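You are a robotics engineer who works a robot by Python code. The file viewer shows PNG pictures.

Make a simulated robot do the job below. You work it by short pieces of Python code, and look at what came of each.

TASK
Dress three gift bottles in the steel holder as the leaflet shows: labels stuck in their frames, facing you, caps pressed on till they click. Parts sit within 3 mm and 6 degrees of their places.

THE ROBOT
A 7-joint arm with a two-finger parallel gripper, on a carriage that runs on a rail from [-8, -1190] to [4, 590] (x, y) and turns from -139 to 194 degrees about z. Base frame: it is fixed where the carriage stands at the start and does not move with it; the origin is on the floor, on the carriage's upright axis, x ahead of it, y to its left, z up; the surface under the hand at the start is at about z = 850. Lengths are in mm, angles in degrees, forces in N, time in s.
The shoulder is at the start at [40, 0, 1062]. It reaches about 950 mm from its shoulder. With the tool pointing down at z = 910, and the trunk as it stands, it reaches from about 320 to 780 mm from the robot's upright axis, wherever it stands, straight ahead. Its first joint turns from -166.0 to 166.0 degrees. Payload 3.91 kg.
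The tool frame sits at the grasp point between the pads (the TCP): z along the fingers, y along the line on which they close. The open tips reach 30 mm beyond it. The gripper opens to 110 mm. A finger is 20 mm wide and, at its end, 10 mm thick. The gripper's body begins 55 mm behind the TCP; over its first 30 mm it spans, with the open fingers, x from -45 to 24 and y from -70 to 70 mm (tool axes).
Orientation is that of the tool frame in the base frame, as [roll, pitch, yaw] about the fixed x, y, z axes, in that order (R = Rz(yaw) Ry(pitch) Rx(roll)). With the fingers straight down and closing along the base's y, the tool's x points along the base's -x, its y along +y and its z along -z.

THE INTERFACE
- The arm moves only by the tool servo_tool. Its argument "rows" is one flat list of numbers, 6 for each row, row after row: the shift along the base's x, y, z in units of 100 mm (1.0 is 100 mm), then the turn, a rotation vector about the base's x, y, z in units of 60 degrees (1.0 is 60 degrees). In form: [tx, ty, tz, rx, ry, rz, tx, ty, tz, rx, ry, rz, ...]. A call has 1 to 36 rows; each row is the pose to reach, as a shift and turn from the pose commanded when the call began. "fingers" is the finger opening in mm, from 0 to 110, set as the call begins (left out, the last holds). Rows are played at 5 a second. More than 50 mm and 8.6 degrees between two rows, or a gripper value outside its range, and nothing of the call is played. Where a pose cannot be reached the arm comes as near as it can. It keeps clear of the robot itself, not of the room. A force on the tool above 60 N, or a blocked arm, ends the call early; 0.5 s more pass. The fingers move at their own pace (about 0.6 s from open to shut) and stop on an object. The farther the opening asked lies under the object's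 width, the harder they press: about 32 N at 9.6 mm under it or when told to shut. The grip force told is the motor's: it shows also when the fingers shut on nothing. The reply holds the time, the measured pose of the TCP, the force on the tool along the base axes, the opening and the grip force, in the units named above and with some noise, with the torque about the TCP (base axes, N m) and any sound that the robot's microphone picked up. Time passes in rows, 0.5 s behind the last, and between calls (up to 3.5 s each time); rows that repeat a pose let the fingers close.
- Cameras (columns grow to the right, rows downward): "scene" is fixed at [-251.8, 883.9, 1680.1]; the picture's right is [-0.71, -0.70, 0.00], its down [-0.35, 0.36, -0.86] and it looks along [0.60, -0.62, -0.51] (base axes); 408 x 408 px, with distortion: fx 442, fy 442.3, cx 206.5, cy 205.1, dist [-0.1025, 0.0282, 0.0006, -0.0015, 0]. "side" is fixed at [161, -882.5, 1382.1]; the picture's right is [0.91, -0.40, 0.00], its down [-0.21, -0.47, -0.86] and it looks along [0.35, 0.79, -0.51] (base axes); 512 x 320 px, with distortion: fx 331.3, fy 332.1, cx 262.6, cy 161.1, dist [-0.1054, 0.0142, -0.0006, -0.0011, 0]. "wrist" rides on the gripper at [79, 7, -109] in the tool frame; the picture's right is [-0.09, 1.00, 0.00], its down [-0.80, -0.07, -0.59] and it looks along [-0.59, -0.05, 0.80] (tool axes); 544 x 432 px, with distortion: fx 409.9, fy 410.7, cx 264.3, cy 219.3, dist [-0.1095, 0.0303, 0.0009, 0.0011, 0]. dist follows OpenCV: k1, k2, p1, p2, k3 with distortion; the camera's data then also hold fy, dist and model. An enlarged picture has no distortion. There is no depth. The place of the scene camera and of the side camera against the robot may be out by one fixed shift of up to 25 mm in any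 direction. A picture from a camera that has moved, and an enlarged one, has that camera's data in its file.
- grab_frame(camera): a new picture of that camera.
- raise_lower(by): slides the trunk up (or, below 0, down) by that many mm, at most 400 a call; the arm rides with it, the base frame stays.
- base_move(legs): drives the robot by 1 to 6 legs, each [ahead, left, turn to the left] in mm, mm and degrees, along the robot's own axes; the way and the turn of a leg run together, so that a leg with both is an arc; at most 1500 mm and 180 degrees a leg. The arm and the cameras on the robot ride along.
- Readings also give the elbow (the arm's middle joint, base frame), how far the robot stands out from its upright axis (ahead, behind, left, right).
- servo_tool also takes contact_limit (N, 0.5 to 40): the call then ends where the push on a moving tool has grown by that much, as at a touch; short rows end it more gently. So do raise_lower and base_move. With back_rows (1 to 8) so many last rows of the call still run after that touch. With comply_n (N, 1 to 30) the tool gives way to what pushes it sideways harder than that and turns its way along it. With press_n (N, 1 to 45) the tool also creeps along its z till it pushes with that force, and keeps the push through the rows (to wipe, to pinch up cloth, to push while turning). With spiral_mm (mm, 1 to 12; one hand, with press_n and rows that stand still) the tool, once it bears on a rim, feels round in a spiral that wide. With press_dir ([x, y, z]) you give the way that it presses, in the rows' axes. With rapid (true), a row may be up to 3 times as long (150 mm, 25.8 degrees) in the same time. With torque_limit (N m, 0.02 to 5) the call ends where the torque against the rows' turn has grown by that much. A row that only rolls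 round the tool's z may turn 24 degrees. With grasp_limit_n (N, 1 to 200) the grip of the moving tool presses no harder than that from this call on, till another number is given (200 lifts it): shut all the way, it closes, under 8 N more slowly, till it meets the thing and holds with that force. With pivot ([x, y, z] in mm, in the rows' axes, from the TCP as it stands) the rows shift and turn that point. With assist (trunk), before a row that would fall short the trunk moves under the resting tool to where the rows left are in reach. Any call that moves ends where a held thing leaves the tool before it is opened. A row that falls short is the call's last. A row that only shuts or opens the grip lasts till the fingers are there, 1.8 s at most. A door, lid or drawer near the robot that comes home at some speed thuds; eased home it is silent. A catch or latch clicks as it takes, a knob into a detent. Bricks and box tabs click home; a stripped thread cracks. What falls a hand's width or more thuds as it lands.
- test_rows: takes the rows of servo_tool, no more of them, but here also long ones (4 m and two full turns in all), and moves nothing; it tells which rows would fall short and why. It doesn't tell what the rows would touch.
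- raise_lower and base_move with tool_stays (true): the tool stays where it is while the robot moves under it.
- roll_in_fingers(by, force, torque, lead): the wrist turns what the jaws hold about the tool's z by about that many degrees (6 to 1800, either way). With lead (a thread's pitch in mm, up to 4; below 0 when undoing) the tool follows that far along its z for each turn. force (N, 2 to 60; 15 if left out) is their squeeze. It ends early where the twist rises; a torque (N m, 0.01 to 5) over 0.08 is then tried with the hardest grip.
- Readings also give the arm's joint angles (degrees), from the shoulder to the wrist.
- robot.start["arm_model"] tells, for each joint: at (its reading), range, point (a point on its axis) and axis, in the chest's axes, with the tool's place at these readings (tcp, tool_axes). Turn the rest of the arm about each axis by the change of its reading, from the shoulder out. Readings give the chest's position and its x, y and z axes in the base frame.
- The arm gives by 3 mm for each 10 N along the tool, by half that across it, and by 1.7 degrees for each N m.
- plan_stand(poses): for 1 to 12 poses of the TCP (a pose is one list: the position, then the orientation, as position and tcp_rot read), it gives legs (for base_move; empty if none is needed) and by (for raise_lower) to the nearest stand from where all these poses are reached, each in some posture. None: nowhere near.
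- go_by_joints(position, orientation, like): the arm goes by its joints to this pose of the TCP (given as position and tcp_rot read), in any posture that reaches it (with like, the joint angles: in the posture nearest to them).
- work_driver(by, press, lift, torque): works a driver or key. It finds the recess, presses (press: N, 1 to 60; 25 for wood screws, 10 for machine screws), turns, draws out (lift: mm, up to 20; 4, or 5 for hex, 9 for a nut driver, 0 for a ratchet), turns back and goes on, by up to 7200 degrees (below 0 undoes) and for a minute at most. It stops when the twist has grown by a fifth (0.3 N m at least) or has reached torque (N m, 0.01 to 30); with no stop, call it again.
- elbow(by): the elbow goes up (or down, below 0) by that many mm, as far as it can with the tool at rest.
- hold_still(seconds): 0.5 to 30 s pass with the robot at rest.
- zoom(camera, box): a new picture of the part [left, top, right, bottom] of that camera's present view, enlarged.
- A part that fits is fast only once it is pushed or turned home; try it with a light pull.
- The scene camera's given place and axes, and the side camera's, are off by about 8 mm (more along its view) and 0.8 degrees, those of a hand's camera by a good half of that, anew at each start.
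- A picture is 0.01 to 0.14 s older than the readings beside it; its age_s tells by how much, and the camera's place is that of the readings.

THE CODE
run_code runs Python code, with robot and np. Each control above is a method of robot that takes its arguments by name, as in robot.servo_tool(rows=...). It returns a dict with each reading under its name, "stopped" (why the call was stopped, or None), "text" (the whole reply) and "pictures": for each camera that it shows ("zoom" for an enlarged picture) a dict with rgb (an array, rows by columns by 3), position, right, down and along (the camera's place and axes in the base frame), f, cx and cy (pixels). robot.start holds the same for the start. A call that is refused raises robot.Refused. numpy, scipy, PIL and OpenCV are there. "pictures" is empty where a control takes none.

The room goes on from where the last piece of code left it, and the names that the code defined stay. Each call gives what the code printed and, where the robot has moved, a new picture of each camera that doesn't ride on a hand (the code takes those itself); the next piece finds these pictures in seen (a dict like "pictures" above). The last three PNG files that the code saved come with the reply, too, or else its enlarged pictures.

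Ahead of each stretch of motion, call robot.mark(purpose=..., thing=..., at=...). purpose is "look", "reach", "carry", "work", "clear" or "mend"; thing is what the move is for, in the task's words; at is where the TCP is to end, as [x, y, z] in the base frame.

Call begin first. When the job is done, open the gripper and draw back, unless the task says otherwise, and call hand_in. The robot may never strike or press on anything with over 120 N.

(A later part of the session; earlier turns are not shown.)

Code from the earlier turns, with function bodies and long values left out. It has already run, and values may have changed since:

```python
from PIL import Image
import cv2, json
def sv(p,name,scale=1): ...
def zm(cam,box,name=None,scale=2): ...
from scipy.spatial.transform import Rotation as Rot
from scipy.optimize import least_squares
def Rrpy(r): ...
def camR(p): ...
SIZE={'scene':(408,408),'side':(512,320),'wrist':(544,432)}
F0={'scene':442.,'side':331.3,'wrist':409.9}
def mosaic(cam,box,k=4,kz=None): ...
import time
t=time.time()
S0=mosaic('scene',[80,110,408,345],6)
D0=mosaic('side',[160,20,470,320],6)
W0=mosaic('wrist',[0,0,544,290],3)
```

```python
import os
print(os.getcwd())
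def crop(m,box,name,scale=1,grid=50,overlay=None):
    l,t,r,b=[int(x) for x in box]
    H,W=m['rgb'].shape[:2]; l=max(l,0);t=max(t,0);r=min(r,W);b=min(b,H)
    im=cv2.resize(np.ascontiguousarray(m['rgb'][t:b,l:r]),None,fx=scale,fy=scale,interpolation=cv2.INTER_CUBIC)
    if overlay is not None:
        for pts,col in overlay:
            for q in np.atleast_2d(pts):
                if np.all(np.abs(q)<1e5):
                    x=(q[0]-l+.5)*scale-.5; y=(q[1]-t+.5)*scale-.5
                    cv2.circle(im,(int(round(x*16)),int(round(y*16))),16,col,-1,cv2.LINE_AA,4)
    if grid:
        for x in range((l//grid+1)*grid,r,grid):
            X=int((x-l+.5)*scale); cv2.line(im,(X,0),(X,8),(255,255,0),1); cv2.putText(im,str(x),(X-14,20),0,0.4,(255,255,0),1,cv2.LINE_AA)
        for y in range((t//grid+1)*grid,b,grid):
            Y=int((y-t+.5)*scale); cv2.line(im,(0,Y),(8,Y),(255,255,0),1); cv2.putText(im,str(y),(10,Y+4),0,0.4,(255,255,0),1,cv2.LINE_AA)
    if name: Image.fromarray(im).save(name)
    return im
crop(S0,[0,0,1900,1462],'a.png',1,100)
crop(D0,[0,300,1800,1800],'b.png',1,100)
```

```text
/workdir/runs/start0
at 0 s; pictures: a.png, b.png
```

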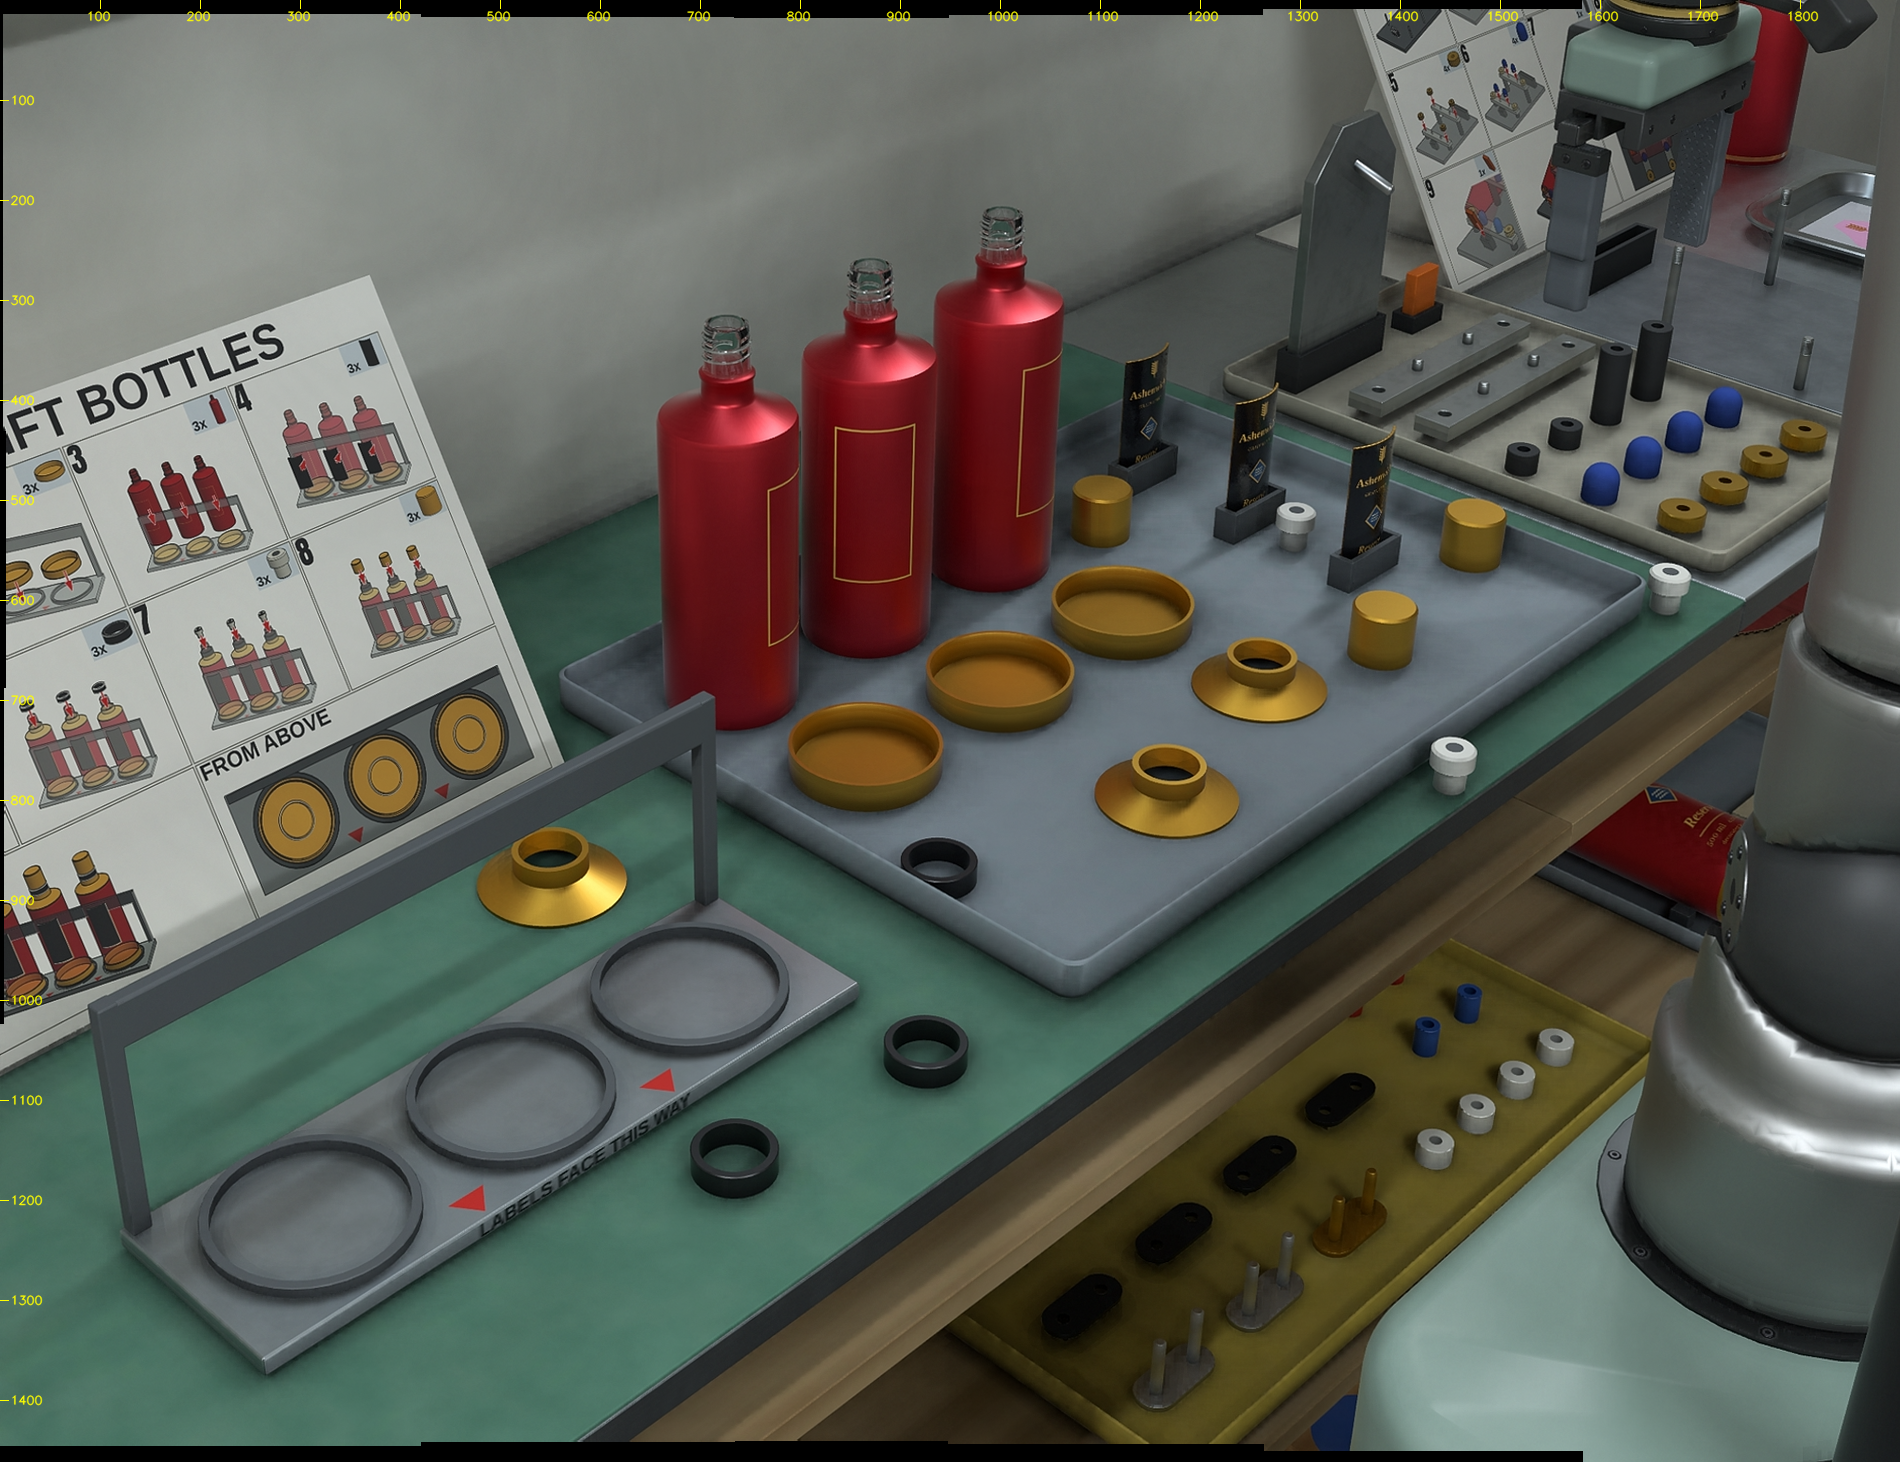

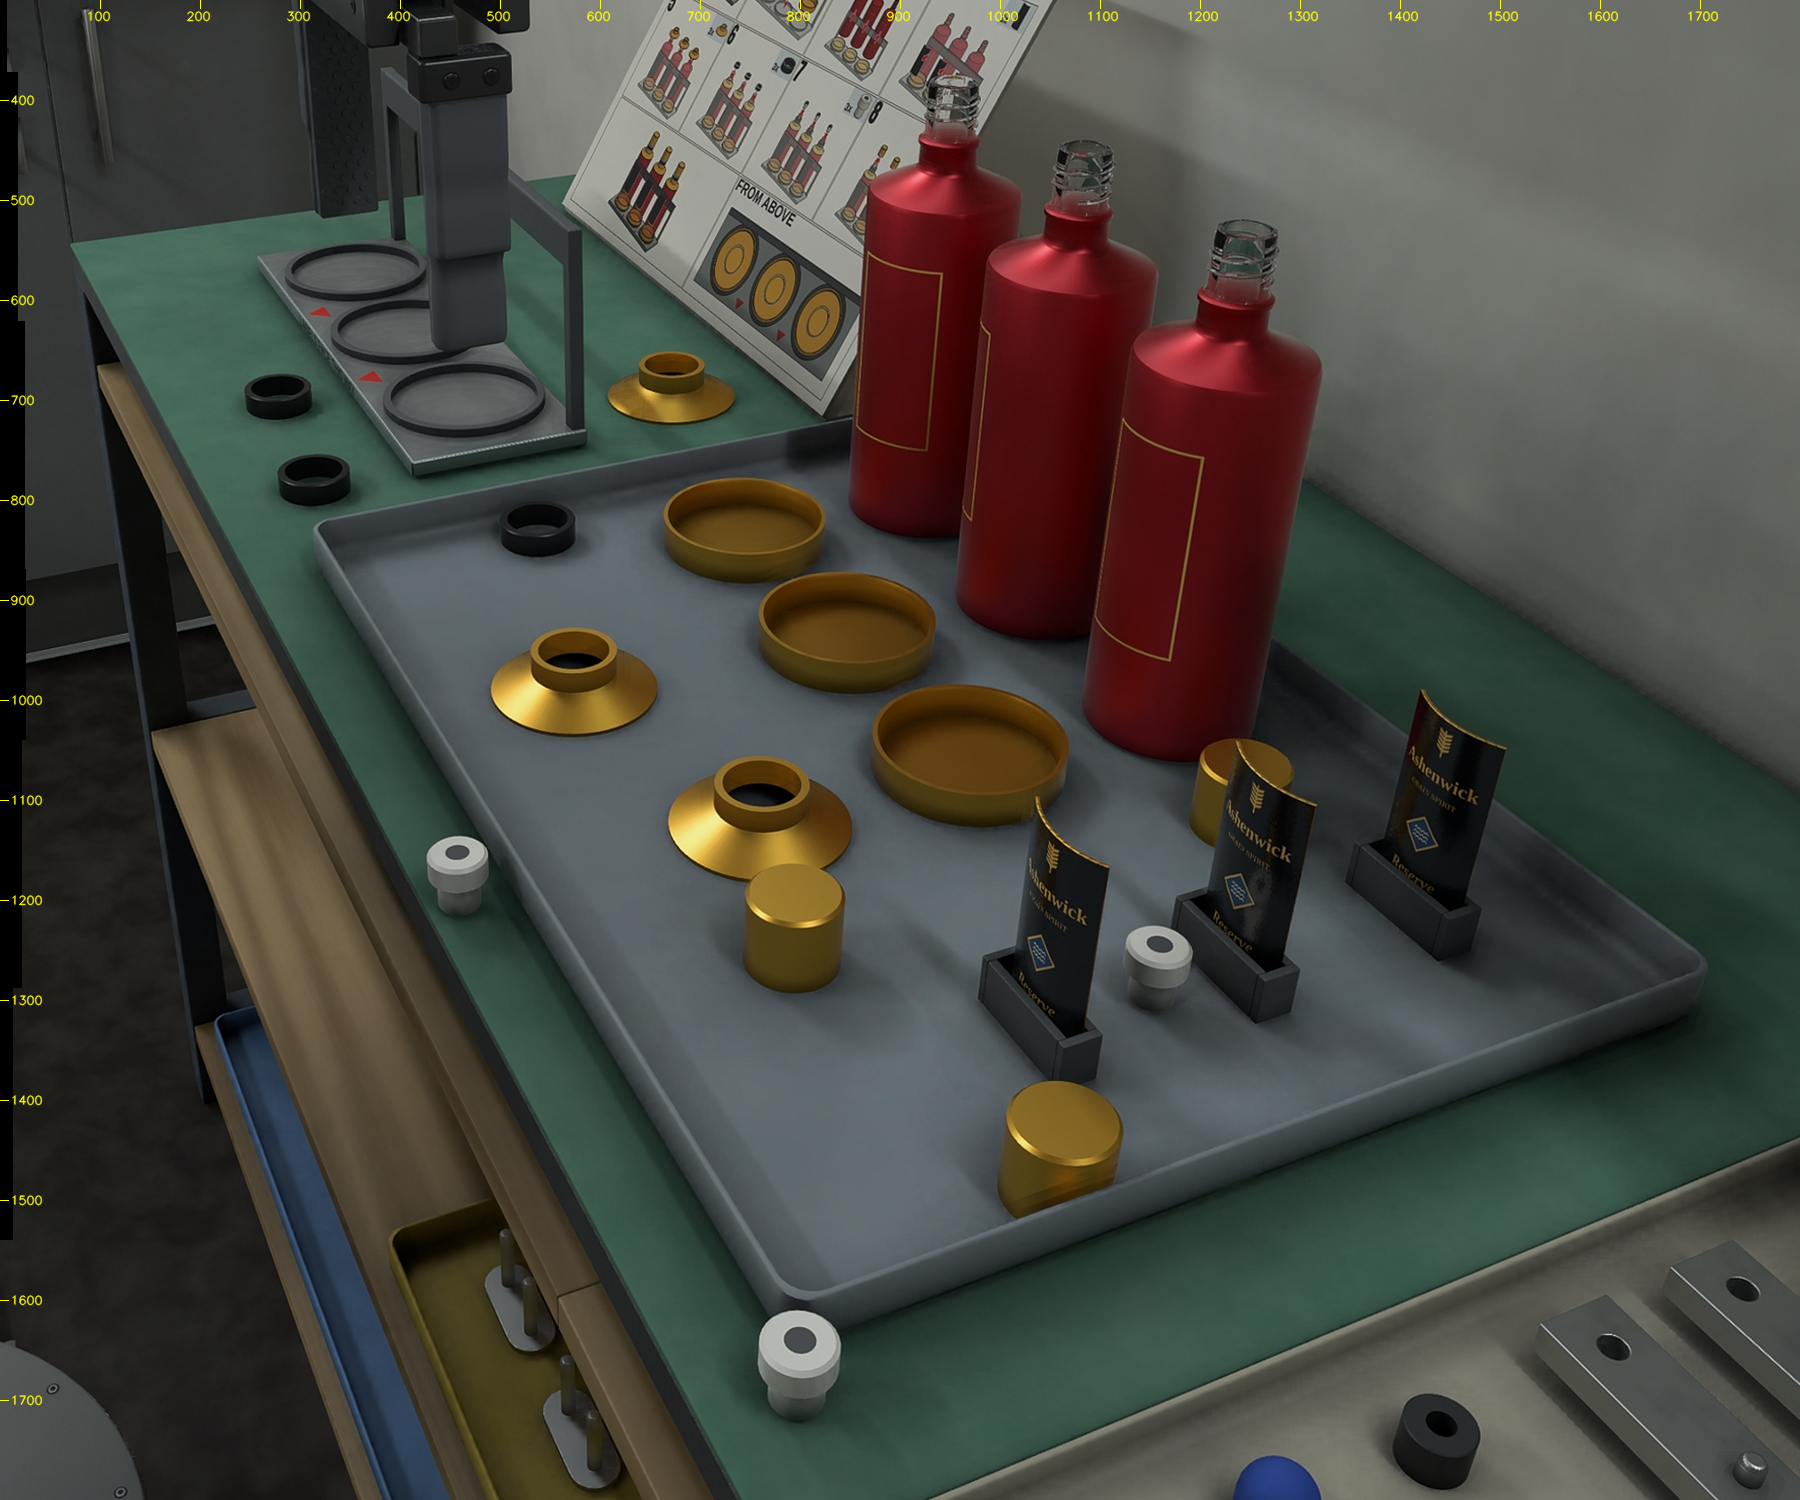

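```python
PAR={}   # name -> np.array
def P(name,val=None):
    if val is not None: PAR[name]=np.array(val,float).reshape(-1)
    return PAR[name]
for c in ('scene','side','wrist'): P('cam_'+c,np.zeros(6))
def vpose(v,par=None):
    par=par or PAR
    c=par['cam_'+v['cam']]
    dR=cv2.Rodrigues(np.radians(c[3:]))[0]
    pos=v['pos']+v['R']@c[:3]; R=v['R']@dR
    k=v.get('key')
    if k and ('dv_'+k) in par:
        d=par['dv_'+k]; Q=cv2.Rodrigues(np.radians(d[3:]))[0]
        t=v['tcp']; pos=t+d[:3]+Q@(pos-t); R=Q@R
    return pos,R
def proj(v,X,par=None):
    pos,R=vpose(v,par); q=(np.atleast_2d(X)-pos)@R
    return np.stack([v['f']*q[:,0]/q[:,2]+v['cx'],v['f']*q[:,1]/q[:,2]+v['cy']],1)
def ray(v,px,par=None):
    pos,R=vpose(v,par); px=np.atleast_2d(np.array(px,float))
    d=np.stack([(px[:,0]-v['cx'])/v['f'],(px[:,1]-v['cy'])/v['f'],np.ones(len(px))],1)@R.T
    return pos,d
def onz(v,px,z,par=None):
    o,d=ray(v,px,par); return o+d*((z-o[2])/d[:,2])[:,None]
def tri(obs,par=None):
    A=np.zeros((3,3));b=np.zeros(3);L=[]
    for v,px in obs:
        o,d=ray(v,px,par); d=d[0]/np.linalg.norm(d[0]); M=np.eye(3)-np.outer(d,d); A+=M;b+=M@o;L.append((M,o))
    X=np.linalg.solve(A,b); return X,[round(float(np.linalg.norm(M@(X-o))),2) for M,o in L]
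def solve(facs,free,loss='soft_l1',verbose=False,cov=False):
    """facs: list of (fn(par)->res, [names])"""
    names=[n for n in free]; off={};k=0
    for n in names: off[n]=k;k+=len(PAR[n])
    x0=np.concatenate([PAR[n] for n in names])
    fs=[(f,[n for n in ns if n in off]) for f,ns in facs]; fs=[(f,ns) for f,ns in fs if ns]
    def mk(x):
        p=dict(PAR)
        for n in names: p[n]=x[off[n]:off[n]+len(PAR[n])].copy()
        return p
    def fun(x):
        p=mk(x); return np.concatenate([np.ravel(f(p)) for f,_ in fs])
    def jac(x):
        p=mk(x); bl=[]
        for f,ns in fs:
            r0=np.ravel(f(p)); J=np.zeros((len(r0),len(x)))
            for n in ns:
                for i in range(len(p[n])):
                    p[n][i]+=1e-4; J[:,off[n]+i]=(np.ravel(f(p))-r0)/1e-4; p[n][i]-=1e-4
            bl.append(J)
        return np.vstack(bl)
    s=least_squares(fun,x0,jac,loss=loss,f_scale=1.5,x_scale='jac',max_nfev=40)
    PAR.update(mk(s.x))
    if verbose: print('cost',round(s.cost,1),'n',len(s.fun),'rms',round(float(np.sqrt(np.mean(s.fun**2))),2))
    if cov:
        C=np.linalg.pinv(s.jac.T@s.jac); sd=np.sqrt(np.diag(C)); return {n:sd[off[n]:off[n]+len(PAR[n])] for n in names}
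np.set_printoptions(precision=2,suppress=True,linewidth=170)
pts={
'P1':[(S0,(1454,747)),(D0,(457,1152)),(W0,(1041,185))],
'P2':[(S0,(1670,572)),(D0,(800,1640)),(W0,(256,303))],
'P3':[(S0,(1296,511)),(D0,(1160,1244))],
'C1':[(S0,(1386,606)),(D0,(795,1192)),(W0,(801,518))],
'C2':[(S0,(1476,514)),(D0,(1065,1422))],
'C3':[(S0,(1102,490)),(D0,(1246,1063))],
'K1':[(S0,(1169,764)),(D0,(574,949))],
'K2':[(S0,(1262,656)),(D0,(762,1083)),(W0,(1022,553))],
'K3':[(S0,(550,848)),(D0,(671,663))],
'R1':[(S0,(735,1145)),(D0,(278,688))],
'R2':[(S0,(926,1040)),(D0,(314,770))],
'R3':[(S0,(939,859)),(D0,(538,818))],
'O1':[(S0,(866,742)),(D0,(744,816))],
'O2':[(S0,(1000,669)),(D0,(847,917))],
'O3':[(S0,(1123,602)),(D0,(970,1039)),(W0,(1022,752))],
'H1':[(S0,(310,1208)),(D0,(356,568))],
'H2':[(S0,(510,1089)),(D0,(404,628))],
'H3':[(S0,(690,985)),(D0,(464,695))],
'B1':[(S0,(726,327)),(D0,(953,385))],
'B2':[(S0,(871,270)),(D0,(1086,452))],
'B3':[(S0,(1003,216)),(D0,(1246,534))],
'L1a':[(S0,(1353,447)),(D0,(1037,1097)),(W0,(667,773))],
'L1b':[(S0,(1394,427)),(D0,(1109,1167)),(W0,(548,780))],
'L2a':[(S0,(1237,403)),(D0,(1239,1041))],
'L2b':[(S0,(1278,383)),(D0,(1316,1105))],
'L3a':[(S0,(1126,362)),(D0,(1422,991))],
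'L3b':[(S0,(1168,344)),(D0,(1506,1048))],
'hc':[(S0,(857,986)),(D0,(413,763))],
'hd':[(S0,(266,1362)),(D0,(258,557))],
'ht':[(S0,(715,697)),(D0,(570,535))],
'f1t':[(S0,(1024,370)),(D0,(1123,719))],
'f1b':[(S0,(1017,516)),(D0,(1095,916))],
'mat':[(S0,(1743,600)),(W0,(128,203))],
'hole1':[(S0,(1378,389)),(D0,(1743,1588))],
'hole2':[(S0,(1443,414)),(D0,(1613,1646))],
'blk':[(S0,(1523,451)),(D0,(1441,1724)),(W0,(57,704))],
'lf':[(S0,(371,276)),(D0,(1074,262))],
}
for n,o in pts.items():
    X,e=tri(o); P('pt_'+n,X); print(n,X,e)
```

```text
P1 [ 350.74 -249.18  870.19] [15.66, 4.08, 11.7]
P2 [ 367.77 -520.3   863.44] [17.78, 6.44, 11.69]
P3 [ 569.48 -422.53  871.25] [13.39, 13.39]
C1 [ 457.49 -340.33  880.89] [18.06, 6.77, 11.92]
C2 [ 479.85 -489.6   876.27] [13.23, 13.23]
C3 [ 668.26 -347.75  878.98] [13.58, 13.58]
K1 [ 447.24 -128.44  870.9 ] [10.37, 10.37]
K2 [ 485.24 -257.46  871.06] [17.26, 6.44, 11.32]
K3 [630.21 159.55 870.7 ] [9.97, 9.97]
R1 [402.88 247.78 862.14] [6.74, 6.74]
R2 [392.3  130.84 860.53] [7.74, 7.74]
R3 [485.39  17.24 862.73] [9.78, 9.78]
O1 [585.07 -34.38 866.66] [10.47, 10.47]
O2 [ 584.92 -148.81  864.88] [11.59, 11.59]
O3 [ 588.03 -258.87  866.18] [17.77, 8.22, 10.96]
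H1 [502.35 409.94 868.  ] [6.95, 6.95]
H2 [501.04 296.67 866.33] [7.02, 7.02]
H3 [501.21 182.64 864.2 ] [9.17, 9.17]
B1 [ 694.95  -37.87 1087.13] [12.18, 12.18]
B2 [ 694.6  -153.38 1085.96] [13.03, 13.03]
B3 [ 693.62 -268.63 1085.55] [13.01, 13.01]
L1a [ 524.75 -395.4   943.76] [17.7, 8.3, 11.02]
L1b [ 525.13 -439.8   942.11] [18.85, 8.97, 11.39]
L2a [ 608.74 -403.82  942.48] [13.45, 13.45]
L2b [ 608.4  -447.74  941.86] [13.82, 13.82]
L3a [ 697.37 -404.81  941.97] [13.54, 13.54]
L3b [ 697.   -448.8   941.62] [14.72, 14.72]
hc [447.65 120.33 857.48] [8.92, 8.92]
hd [447.8  474.05 862.49] [6.89, 6.89]
ht [547.97 116.95 981.4 ] [9.4, 9.4]
f1t [ 657.98 -249.98 1001.38] [12.62, 12.62]
f1b [ 657.5  -248.73  901.57] [12.5, 12.5]
mat [ 337.47 -574.5   826.46] [14.32, 14.32]
hole1 [ 642.17 -628.44  863.87] [14.8, 14.8]
hole2 [ 588.62 -627.42  862.46] [14.56, 14.56]
blk [ 522.61 -635.73  869.01] [24.99, 11.27, 20.96]
lf [ 847.38   82.6  1108.22] [12.08, 12.08]
at 0 s; pictures: none, as the robot has not moved
```

```python
crop(D0,[230,100,600,700],'a.png',2.5,50)
crop(S0,[1500,20,1800,330],'b.png',4,25)
im1=crop(W0,[250,440,520,700],None,3,25); im2=crop(W0,[1220,380,1490,640],None,3,25)
Image.fromarray(np.hstack([im1,im2])).save('c.png')
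```

```text
at 0 s; pictures: a.png, b.png, c.png
```

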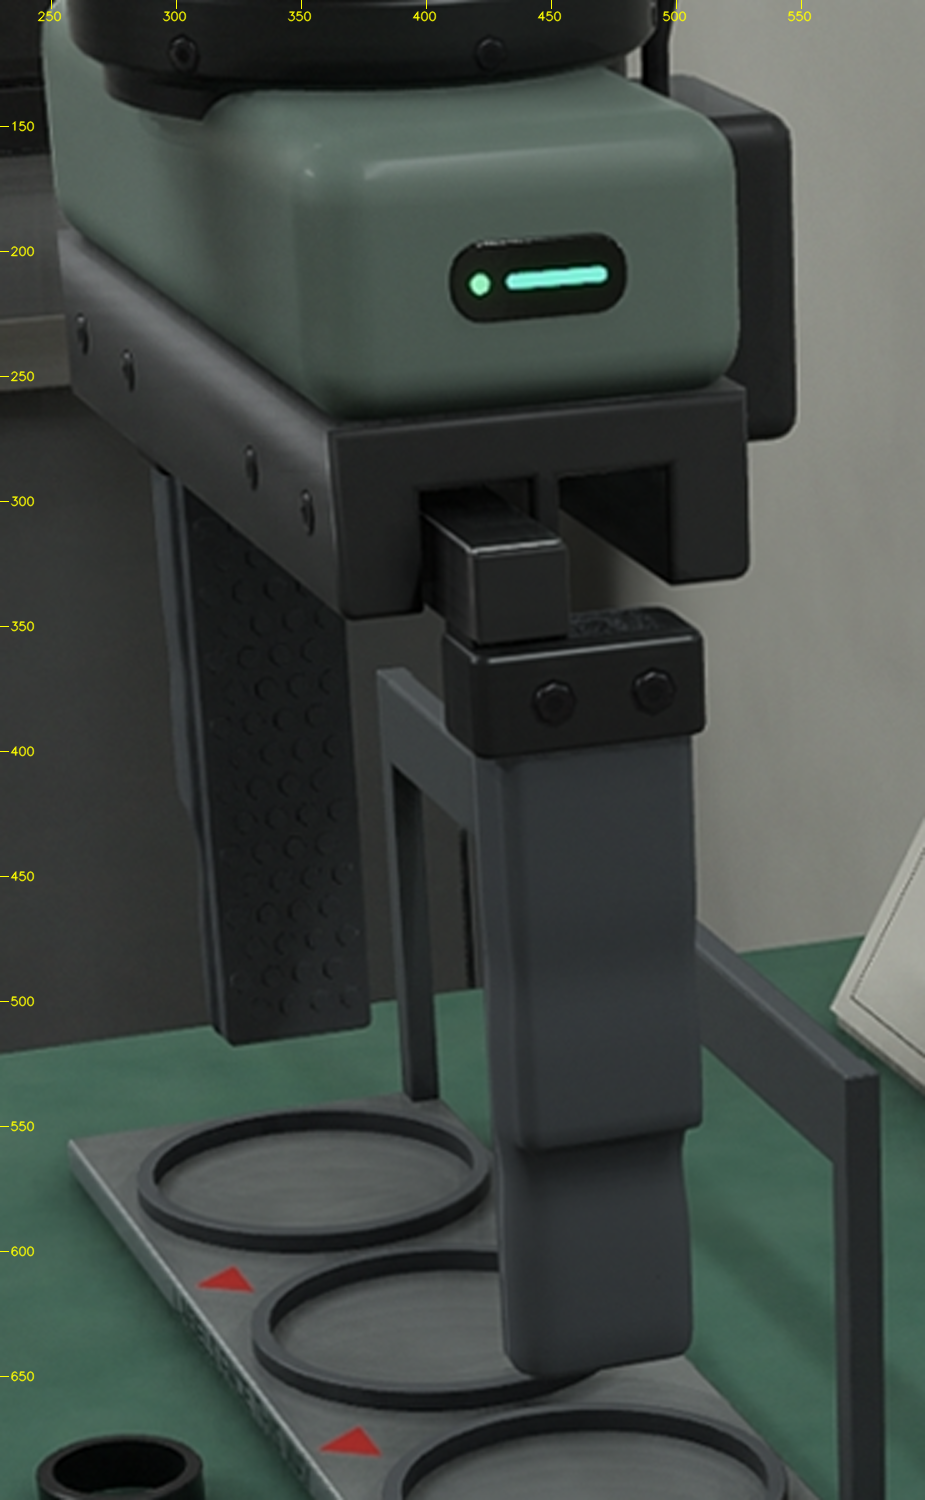

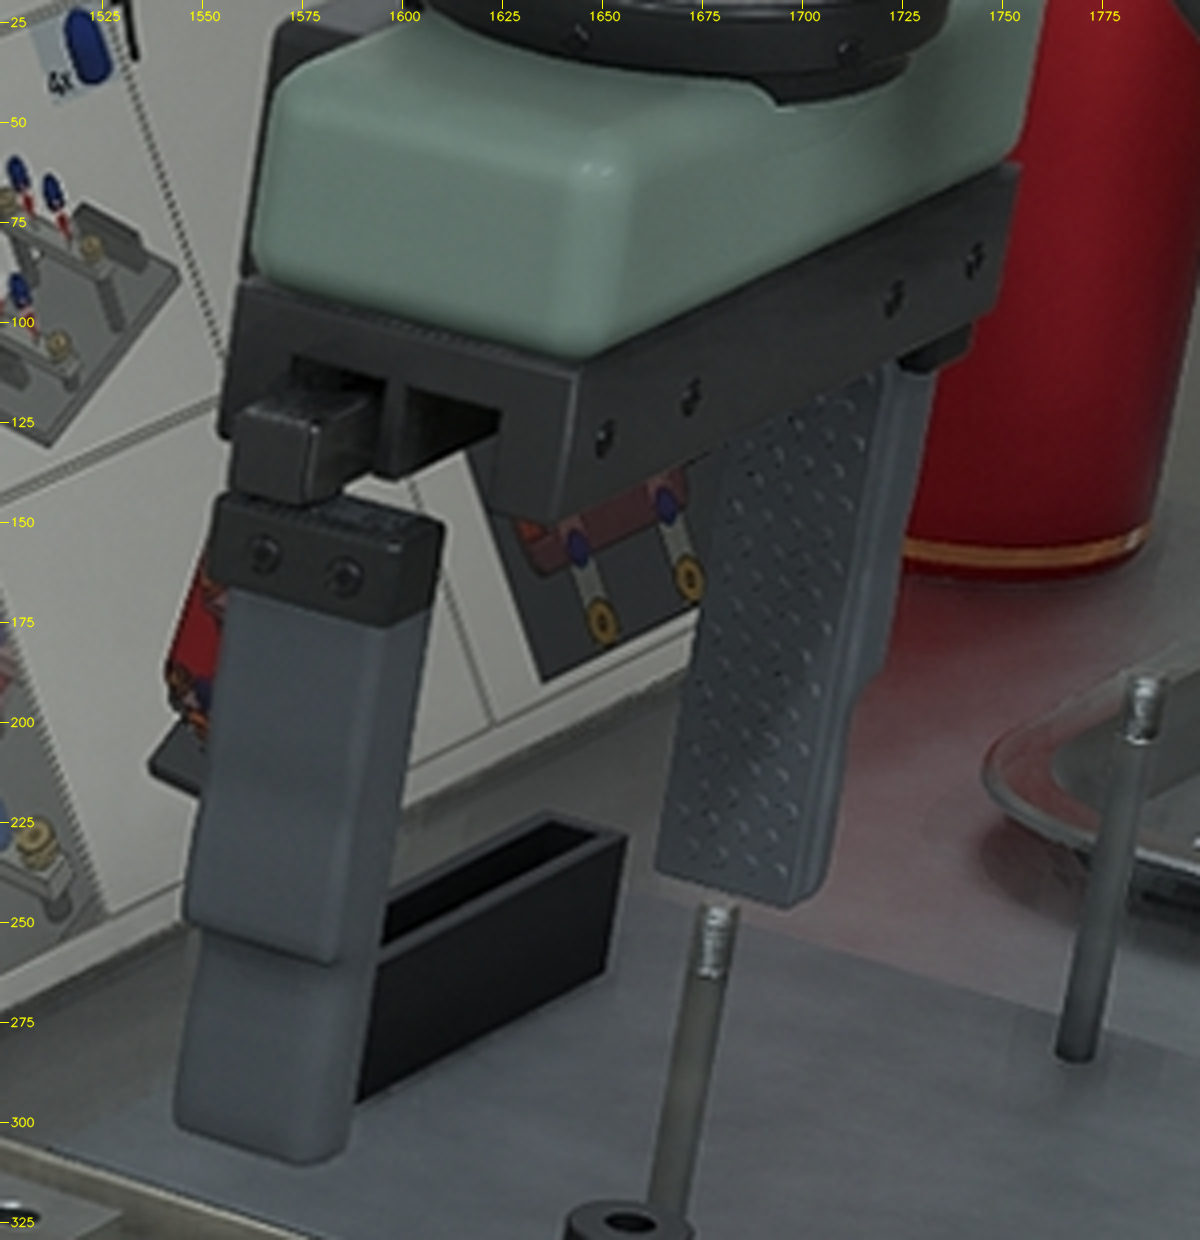

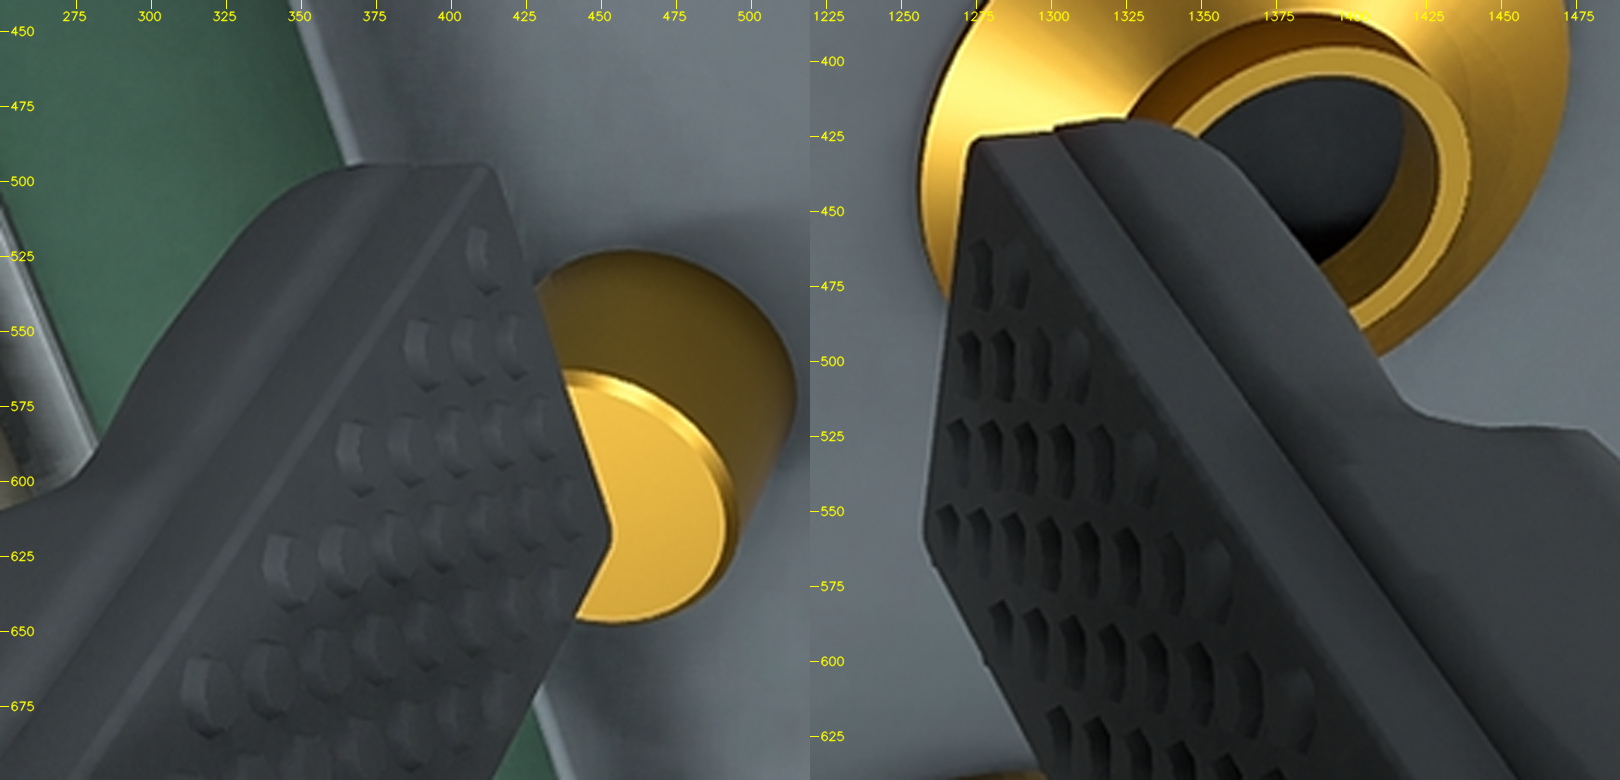

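```python
W0b=mosaic('wrist',[0,220,544,364],3)
crop(W0b,[0,0,2000,900],'a.png',1,50)
print(W0b['rgb'].shape,W0b['cx'],W0b['cy'])
r=robot.grab_frame(camera='wrist'); print(r['text'])
```

```text
(470, 1729, 3) 840.8307223595899 6.639378651088688
taken
at 0 s; pictures: a.png
```

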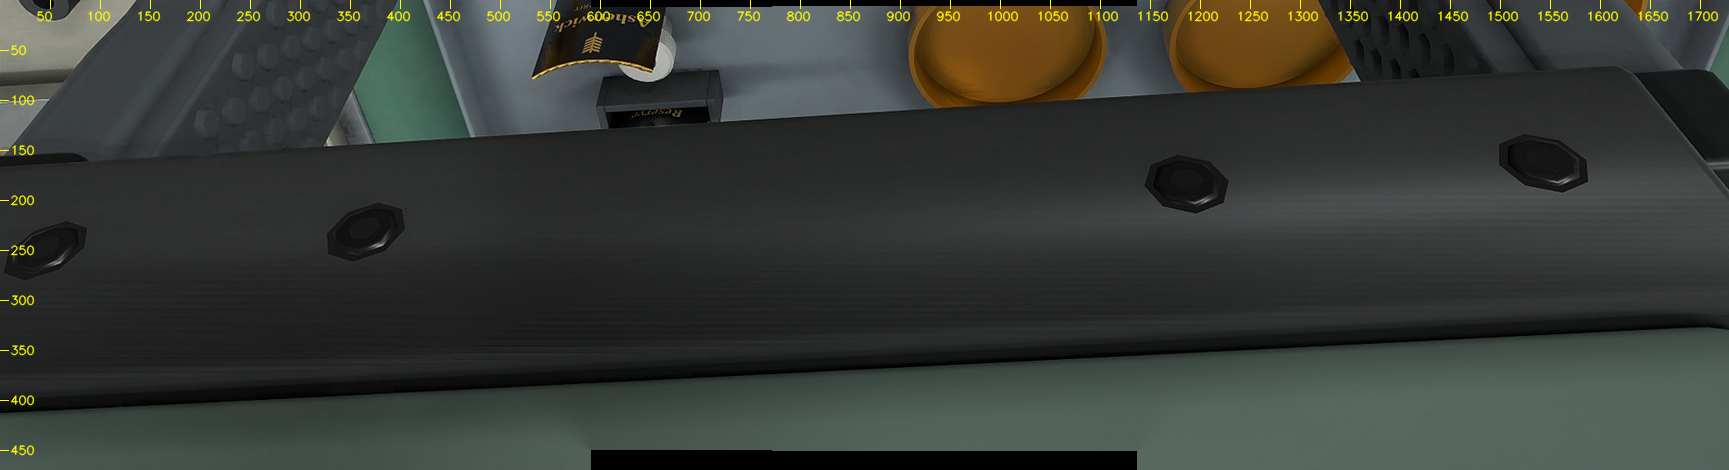

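```python
st=robot.start
T0=(np.array(st['position']),Rrpy(st['tcp_rot']))
# nominal mount of wrist camera in tool frame
MR=T0[1].T@W0['R']; MP=T0[1].T@(W0['pos']-T0[0]); print(MP); print(np.round(MR,4))
for w in (W0,W0b): w['key']='0'; w['tcp']=T0[0]
P('dv_0',np.zeros(6))
def toolpt(T,key,q,par):
    X=np.atleast_2d(q)@T[1].T
    if key and 'dv_'+key in par:
        d=par['dv_'+key]; X=X@cv2.Rodrigues(np.radians(d[3:]))[0].T+d[:3]
    return X+T[0]
FAC={}
def deps(v): return ['cam_'+v['cam']]+(['dv_'+v['key']] if v.get('key') else [])
def fpt(v,px,name,sig=1.0):
    px=np.array(px,float)
    return (lambda p:(proj(v,p[name],p)[0]-px)/sig, deps(v)+[name])
def prior(name,mu,sig):
    mu=np.array(mu,float);sig=np.array(sig,float)
    return (lambda p:(p[name]-mu)/sig,[name])
for n,o in pts.items():
    for i,(v,px) in enumerate(o): FAC['pt_%s_%d'%(n,i)]=fpt(v,px,'pt_'+n,1.5)
P('tg',[24.3,-65,48,27,9.7,30,55.05])  # screw x,z,ya,yb, pad half width, tip z, half gap
def screws(p): 
    g=p['tg']; return np.array([[g[0],-g[2],g[1]],[g[0],-g[3],g[1]],[g[0],g[3],g[1]],[g[0],g[2],g[1]]])
def tips(p,h=None):
    g=p['tg']; h=g[6] if h is None else h; return np.array([[g[4],-h,g[5]],[-g[4],-h,g[5]],[g[4],h,g[5]],[-g[4],h,g[5]]])
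def ftool(v,T,key,fn,idx,px,sig=1.5):
    px=np.array(px,float)
    return (lambda p:((proj(v,toolpt(T,key,fn(p)[idx],p),p)-px)/sig).ravel(), list(set(deps(v)+['tg','dv_'+key])))
FAC['ws']=ftool(W0b,T0,'0',screws,[0,1,2,3],[(45.5,250.5),(366,232),(1186.5,184),(1543.5,163.5)])
FAC['wt']=ftool(W0,T0,'0',tips,[0,1,2,3],[(414,494),(455,618),(1273,425),(1257,562)],2.5)
FAC['ds']=ftool(D0,T0,'0',screws,[3,2,1,0],[(262.5,233),(280.5,248),(330,286),(352.5,304)])
FAC['dt']=ftool(D0,T0,'0',tips,[2,3],[(322,518),(378,511)])
FAC['ss']=ftool(S0,T0,'0',screws,[3,2,1,0],[(1650.5,129),(1672,118.5),(1723,94),(1743,85)])
FAC['st']=ftool(S0,T0,'0',tips,[1,0],[(1663,238),(1698,247)])
FAC['p_tg']=prior('tg',[24.3,-65,48,27,9.7,30,55.05],[1,20,20,20,0.5,0.4,0.3])
FAC['p_scene']=prior('cam_scene',np.zeros(6),[20,20,20,.8,.8,.8])
FAC['p_side']=prior('cam_side',np.zeros(6),[20,20,20,.8,.8,.8])
FAC['p_wrist']=prior('cam_wrist',np.zeros(6),[3,3,4,.45,.45,.45])
FAC['p_dv0']=prior('dv_0',np.zeros(6),[.3,.3,.3,.08,.08,.08])
sd=solve(list(FAC.values()),list(PAR),verbose=True,cov=True)
for n in PAR: print(n,PAR[n],sd[n])
for k,(f,_) in FAC.items():
    e=f(PAR)
    if np.abs(e).max()>1.5: print(k,e)
```

```text
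[  78.99    7.5  -110.16]
[[-0.09 -0.8  -0.59]
 [ 1.   -0.07 -0.05]
 [-0.   -0.6   0.8 ]]
cost 123.3 n 235 rms 3.35
cam_scene [-4.69  9.42  4.78  1.14 -0.65 -0.03] [5.35 5.52 9.75 0.26 0.2  0.23]
cam_side [-2.16 -6.47 25.45  0.01  0.43 -0.4 ] [2.2  2.32 4.35 0.21 0.21 0.26]
cam_wrist [ 1.98  4.41 -2.74 -0.01 -0.26 -0.19] [0.2  0.94 0.96 0.31 0.1  0.07]
pt_P1 [ 362.76 -246.82  880.15] [1.64 0.89 2.35]
pt_P2 [ 378.22 -512.39  880.17] [1.72 1.64 2.49]
pt_P3 [ 584.44 -410.81  885.37] [2.57 1.39 2.88]
pt_C1 [ 468.44 -335.92  891.82] [1.88 0.92 2.45]
pt_C2 [ 495.29 -477.9   891.21] [2.1  1.61 2.67]
pt_C3 [ 682.86 -335.83  892.4 ] [3.16 1.36 3.15]
pt_K1 [ 463.77 -122.97  880.36] [2.02 1.74 2.54]
pt_K2 [ 496.55 -253.71  880.4 ] [2.05 1.   2.59]
pt_K3 [645.7  165.26 878.14] [3.27 3.56 3.35]
pt_R1 [420.44 249.48 866.29] [2.46 4.06 3.05]
pt_R2 [409.81 133.   866.06] [2.22 3.28 2.82]
pt_R3 [501.82  21.83 870.64] [2.36 2.59 2.81]
pt_O1 [600.59 -27.64 876.06] [2.79 2.35 3.02]
pt_O2 [ 600.29 -140.82  875.71] [2.7  1.73 2.94]
pt_O3 [ 599.36 -254.08  875.23] [2.63 1.13 2.94]
pt_H1 [519.11 412.48 871.09] [3.11 5.16 3.5 ]
pt_H2 [517.86 299.66 871.02] [2.9  4.41 3.31]
pt_H3 [517.63 186.2  870.04] [2.67 3.65 3.08]
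pt_B1 [ 707.92  -26.81 1094.94] [3.03 2.37 2.47]
pt_B2 [ 707.66 -140.98 1094.89] [2.96 1.77 2.4 ]
pt_B3 [ 706.67 -254.75 1095.27] [2.93 1.37 2.34]
pt_L1a [ 534.77 -389.66  953.88] [1.98 1.04 2.26]
pt_L1b [ 534.68 -433.39  953.58] [2.   1.23 2.27]
pt_L2a [ 622.95 -391.19  955.09] [2.6  1.33 2.57]
pt_L2b [ 622.59 -434.43  954.98] [2.63 1.47 2.6 ]
pt_L3a [ 711.31 -391.04  954.8 ] [3.24 1.48 2.95]
pt_L3b [ 711.26 -434.47  955.22] [3.26 1.6  2.96]
pt_hc [464.56 123.43 863.71] [2.38 3.23 2.91]
pt_hd [464.74 475.63 863.9 ] [3.08 5.58 3.64]
pt_ht [562.87 122.74 987.18] [2.45 3.22 2.44]
pt_f1t [ 671.67 -238.08 1011.74] [2.78 1.37 2.47]
pt_f1b [ 671.97 -238.07  913.4 ] [3.01 1.43 2.97]
pt_mat [ 347.88 -556.29  854.94] [1.91 2.33 3.2 ]
pt_hole1 [ 656.39 -612.38  880.48] [3.27 2.5  3.4 ]
pt_hole2 [ 602.95 -611.76  879.31] [2.9  2.44 3.24]
pt_blk [ 511.14 -628.77  912.84] [2.28 2.47 2.8 ]
pt_lf [ 859.98   94.64 1116.37] [4.25 3.24 3.3 ]
dv_0 [-0.   -0.01  0.    0.01  0.01 -0.  ] [0.3  0.3  0.3  0.08 0.08 0.08]
tg [ 23.59 -62.7   45.43  24.91   9.65  30.05  55.09] [0.58 0.73 0.41 0.23 0.17 0.4  0.28]
pt_blk_0 [ 39.22 -32.37]
pt_blk_2 [ 2.01 -3.21]
at 0 s; pictures: none, as the robot has not moved
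```

```python
for k in list(FAC):
    if k.startswith('pt_blk'): del FAC[k]
del PAR['pt_blk']
solve(list(FAC.values()),list(PAR),verbose=True)
for n in PAR: print(n,PAR[n])
def tile(ims,name,ncol=3):
    h=max(i.shape[0] for i in ims); w=max(i.shape[1] for i in ims)
    nr=(len(ims)+ncol-1)//ncol; out=np.zeros((nr*h,ncol*w,3),np.uint8)
    for k,i in enumerate(ims): out[(k//ncol)*h:(k//ncol)*h+i.shape[0],(k%ncol)*w:(k%ncol)*w+i.shape[1]]=i
    Image.fromarray(out).save(name)
def around(v,X,half,size=600,grid=20,overlay=None):
    c=proj(v,X)[0]; return crop(v,[c[0]-half,c[1]-half,c[0]+half,c[1]+half],None,size/(2*half),grid,overlay)
tile([around(D0,PAR['pt_B3']-[0,0,30],110),around(S0,PAR['pt_B1']-[0,0,30],90),around(D0,PAR['pt_P2']-[0,0,10],70),
      around(D0,PAR['pt_C1']-[0,0,15],80),around(D0,PAR['pt_K1']-[0,0,10],100),around(S0,PAR['pt_R1']-[0,0,5],60)],'a.png')
tile([around(D0,PAR['pt_O3']-[0,0,10],110),around(S0,PAR['pt_H1'],130),around(W0,PAR['pt_O3'],120),around(W0,PAR['pt_K2'],120),around(W0,PAR['pt_P1'],60),around(S0,PAR['pt_O1'],100)],'b.png')
```

```text
cost 12.3 n 229 rms 0.34
cam_scene [-1.3   3.17  6.18  0.92 -0.77  0.07]
cam_side [-3.38 -5.9  25.46  0.05  0.52 -0.3 ]
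cam_wrist [ 2.    4.37 -2.82 -0.03 -0.27 -0.19]
pt_P1 [ 362.74 -246.91  880.42]
pt_P2 [ 378.   -512.26  879.96]
pt_P3 [ 584.55 -410.56  884.65]
pt_C1 [ 468.43 -335.94  891.71]
pt_C2 [ 495.29 -477.41  890.32]
pt_C3 [ 683.08 -335.88  891.82]
pt_K1 [ 463.91 -123.4   880.8 ]
pt_K2 [ 496.59 -253.78  880.4 ]
pt_K3 [646.27 164.02 878.9 ]
pt_R1 [421.14 247.95 867.46]
pt_R2 [410.31 131.77 867.1 ]
pt_R3 [502.14  20.95 871.35]
pt_O1 [600.87 -28.38 876.5 ]
pt_O2 [ 600.46 -141.24  875.86]
pt_O3 [ 599.51 -254.17  875.06]
pt_H1 [520.16 410.73 872.33]
pt_H2 [518.66 298.08 872.15]
pt_H3 [518.21 184.87 871.01]
pt_B1 [ 708.08  -28.17 1095.3 ]
pt_B2 [ 707.73 -141.99 1094.99]
pt_B3 [ 706.73 -255.43 1095.09]
pt_L1a [ 534.8  -389.7   953.63]
pt_L1b [ 534.7  -433.42  953.23]
pt_L2a [ 623.08 -391.14  954.48]
pt_L2b [ 622.75 -434.3   954.21]
pt_L3a [ 711.56 -391.16  954.09]
pt_L3b [ 711.55 -434.51  954.35]
pt_hc [465.04 122.27 864.65]
pt_hd [465.91 473.8  865.22]
pt_ht [563.31 121.21 988.03]
pt_f1t [ 671.76 -238.59 1011.6 ]
pt_f1b [ 672.14 -238.36  913.19]
pt_mat [ 348.41 -557.53  853.11]
pt_hole1 [ 656.87 -612.13  878.75]
pt_hole2 [ 603.3  -611.39  877.61]
pt_lf [ 860.38   92.89 1116.81]
dv_0 [-0.   -0.    0.    0.01  0.01 -0.  ]
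tg [ 23.64 -62.73  45.45  24.91   9.66  30.05  55.1 ]
at 0 s; pictures: a.png, b.png
```

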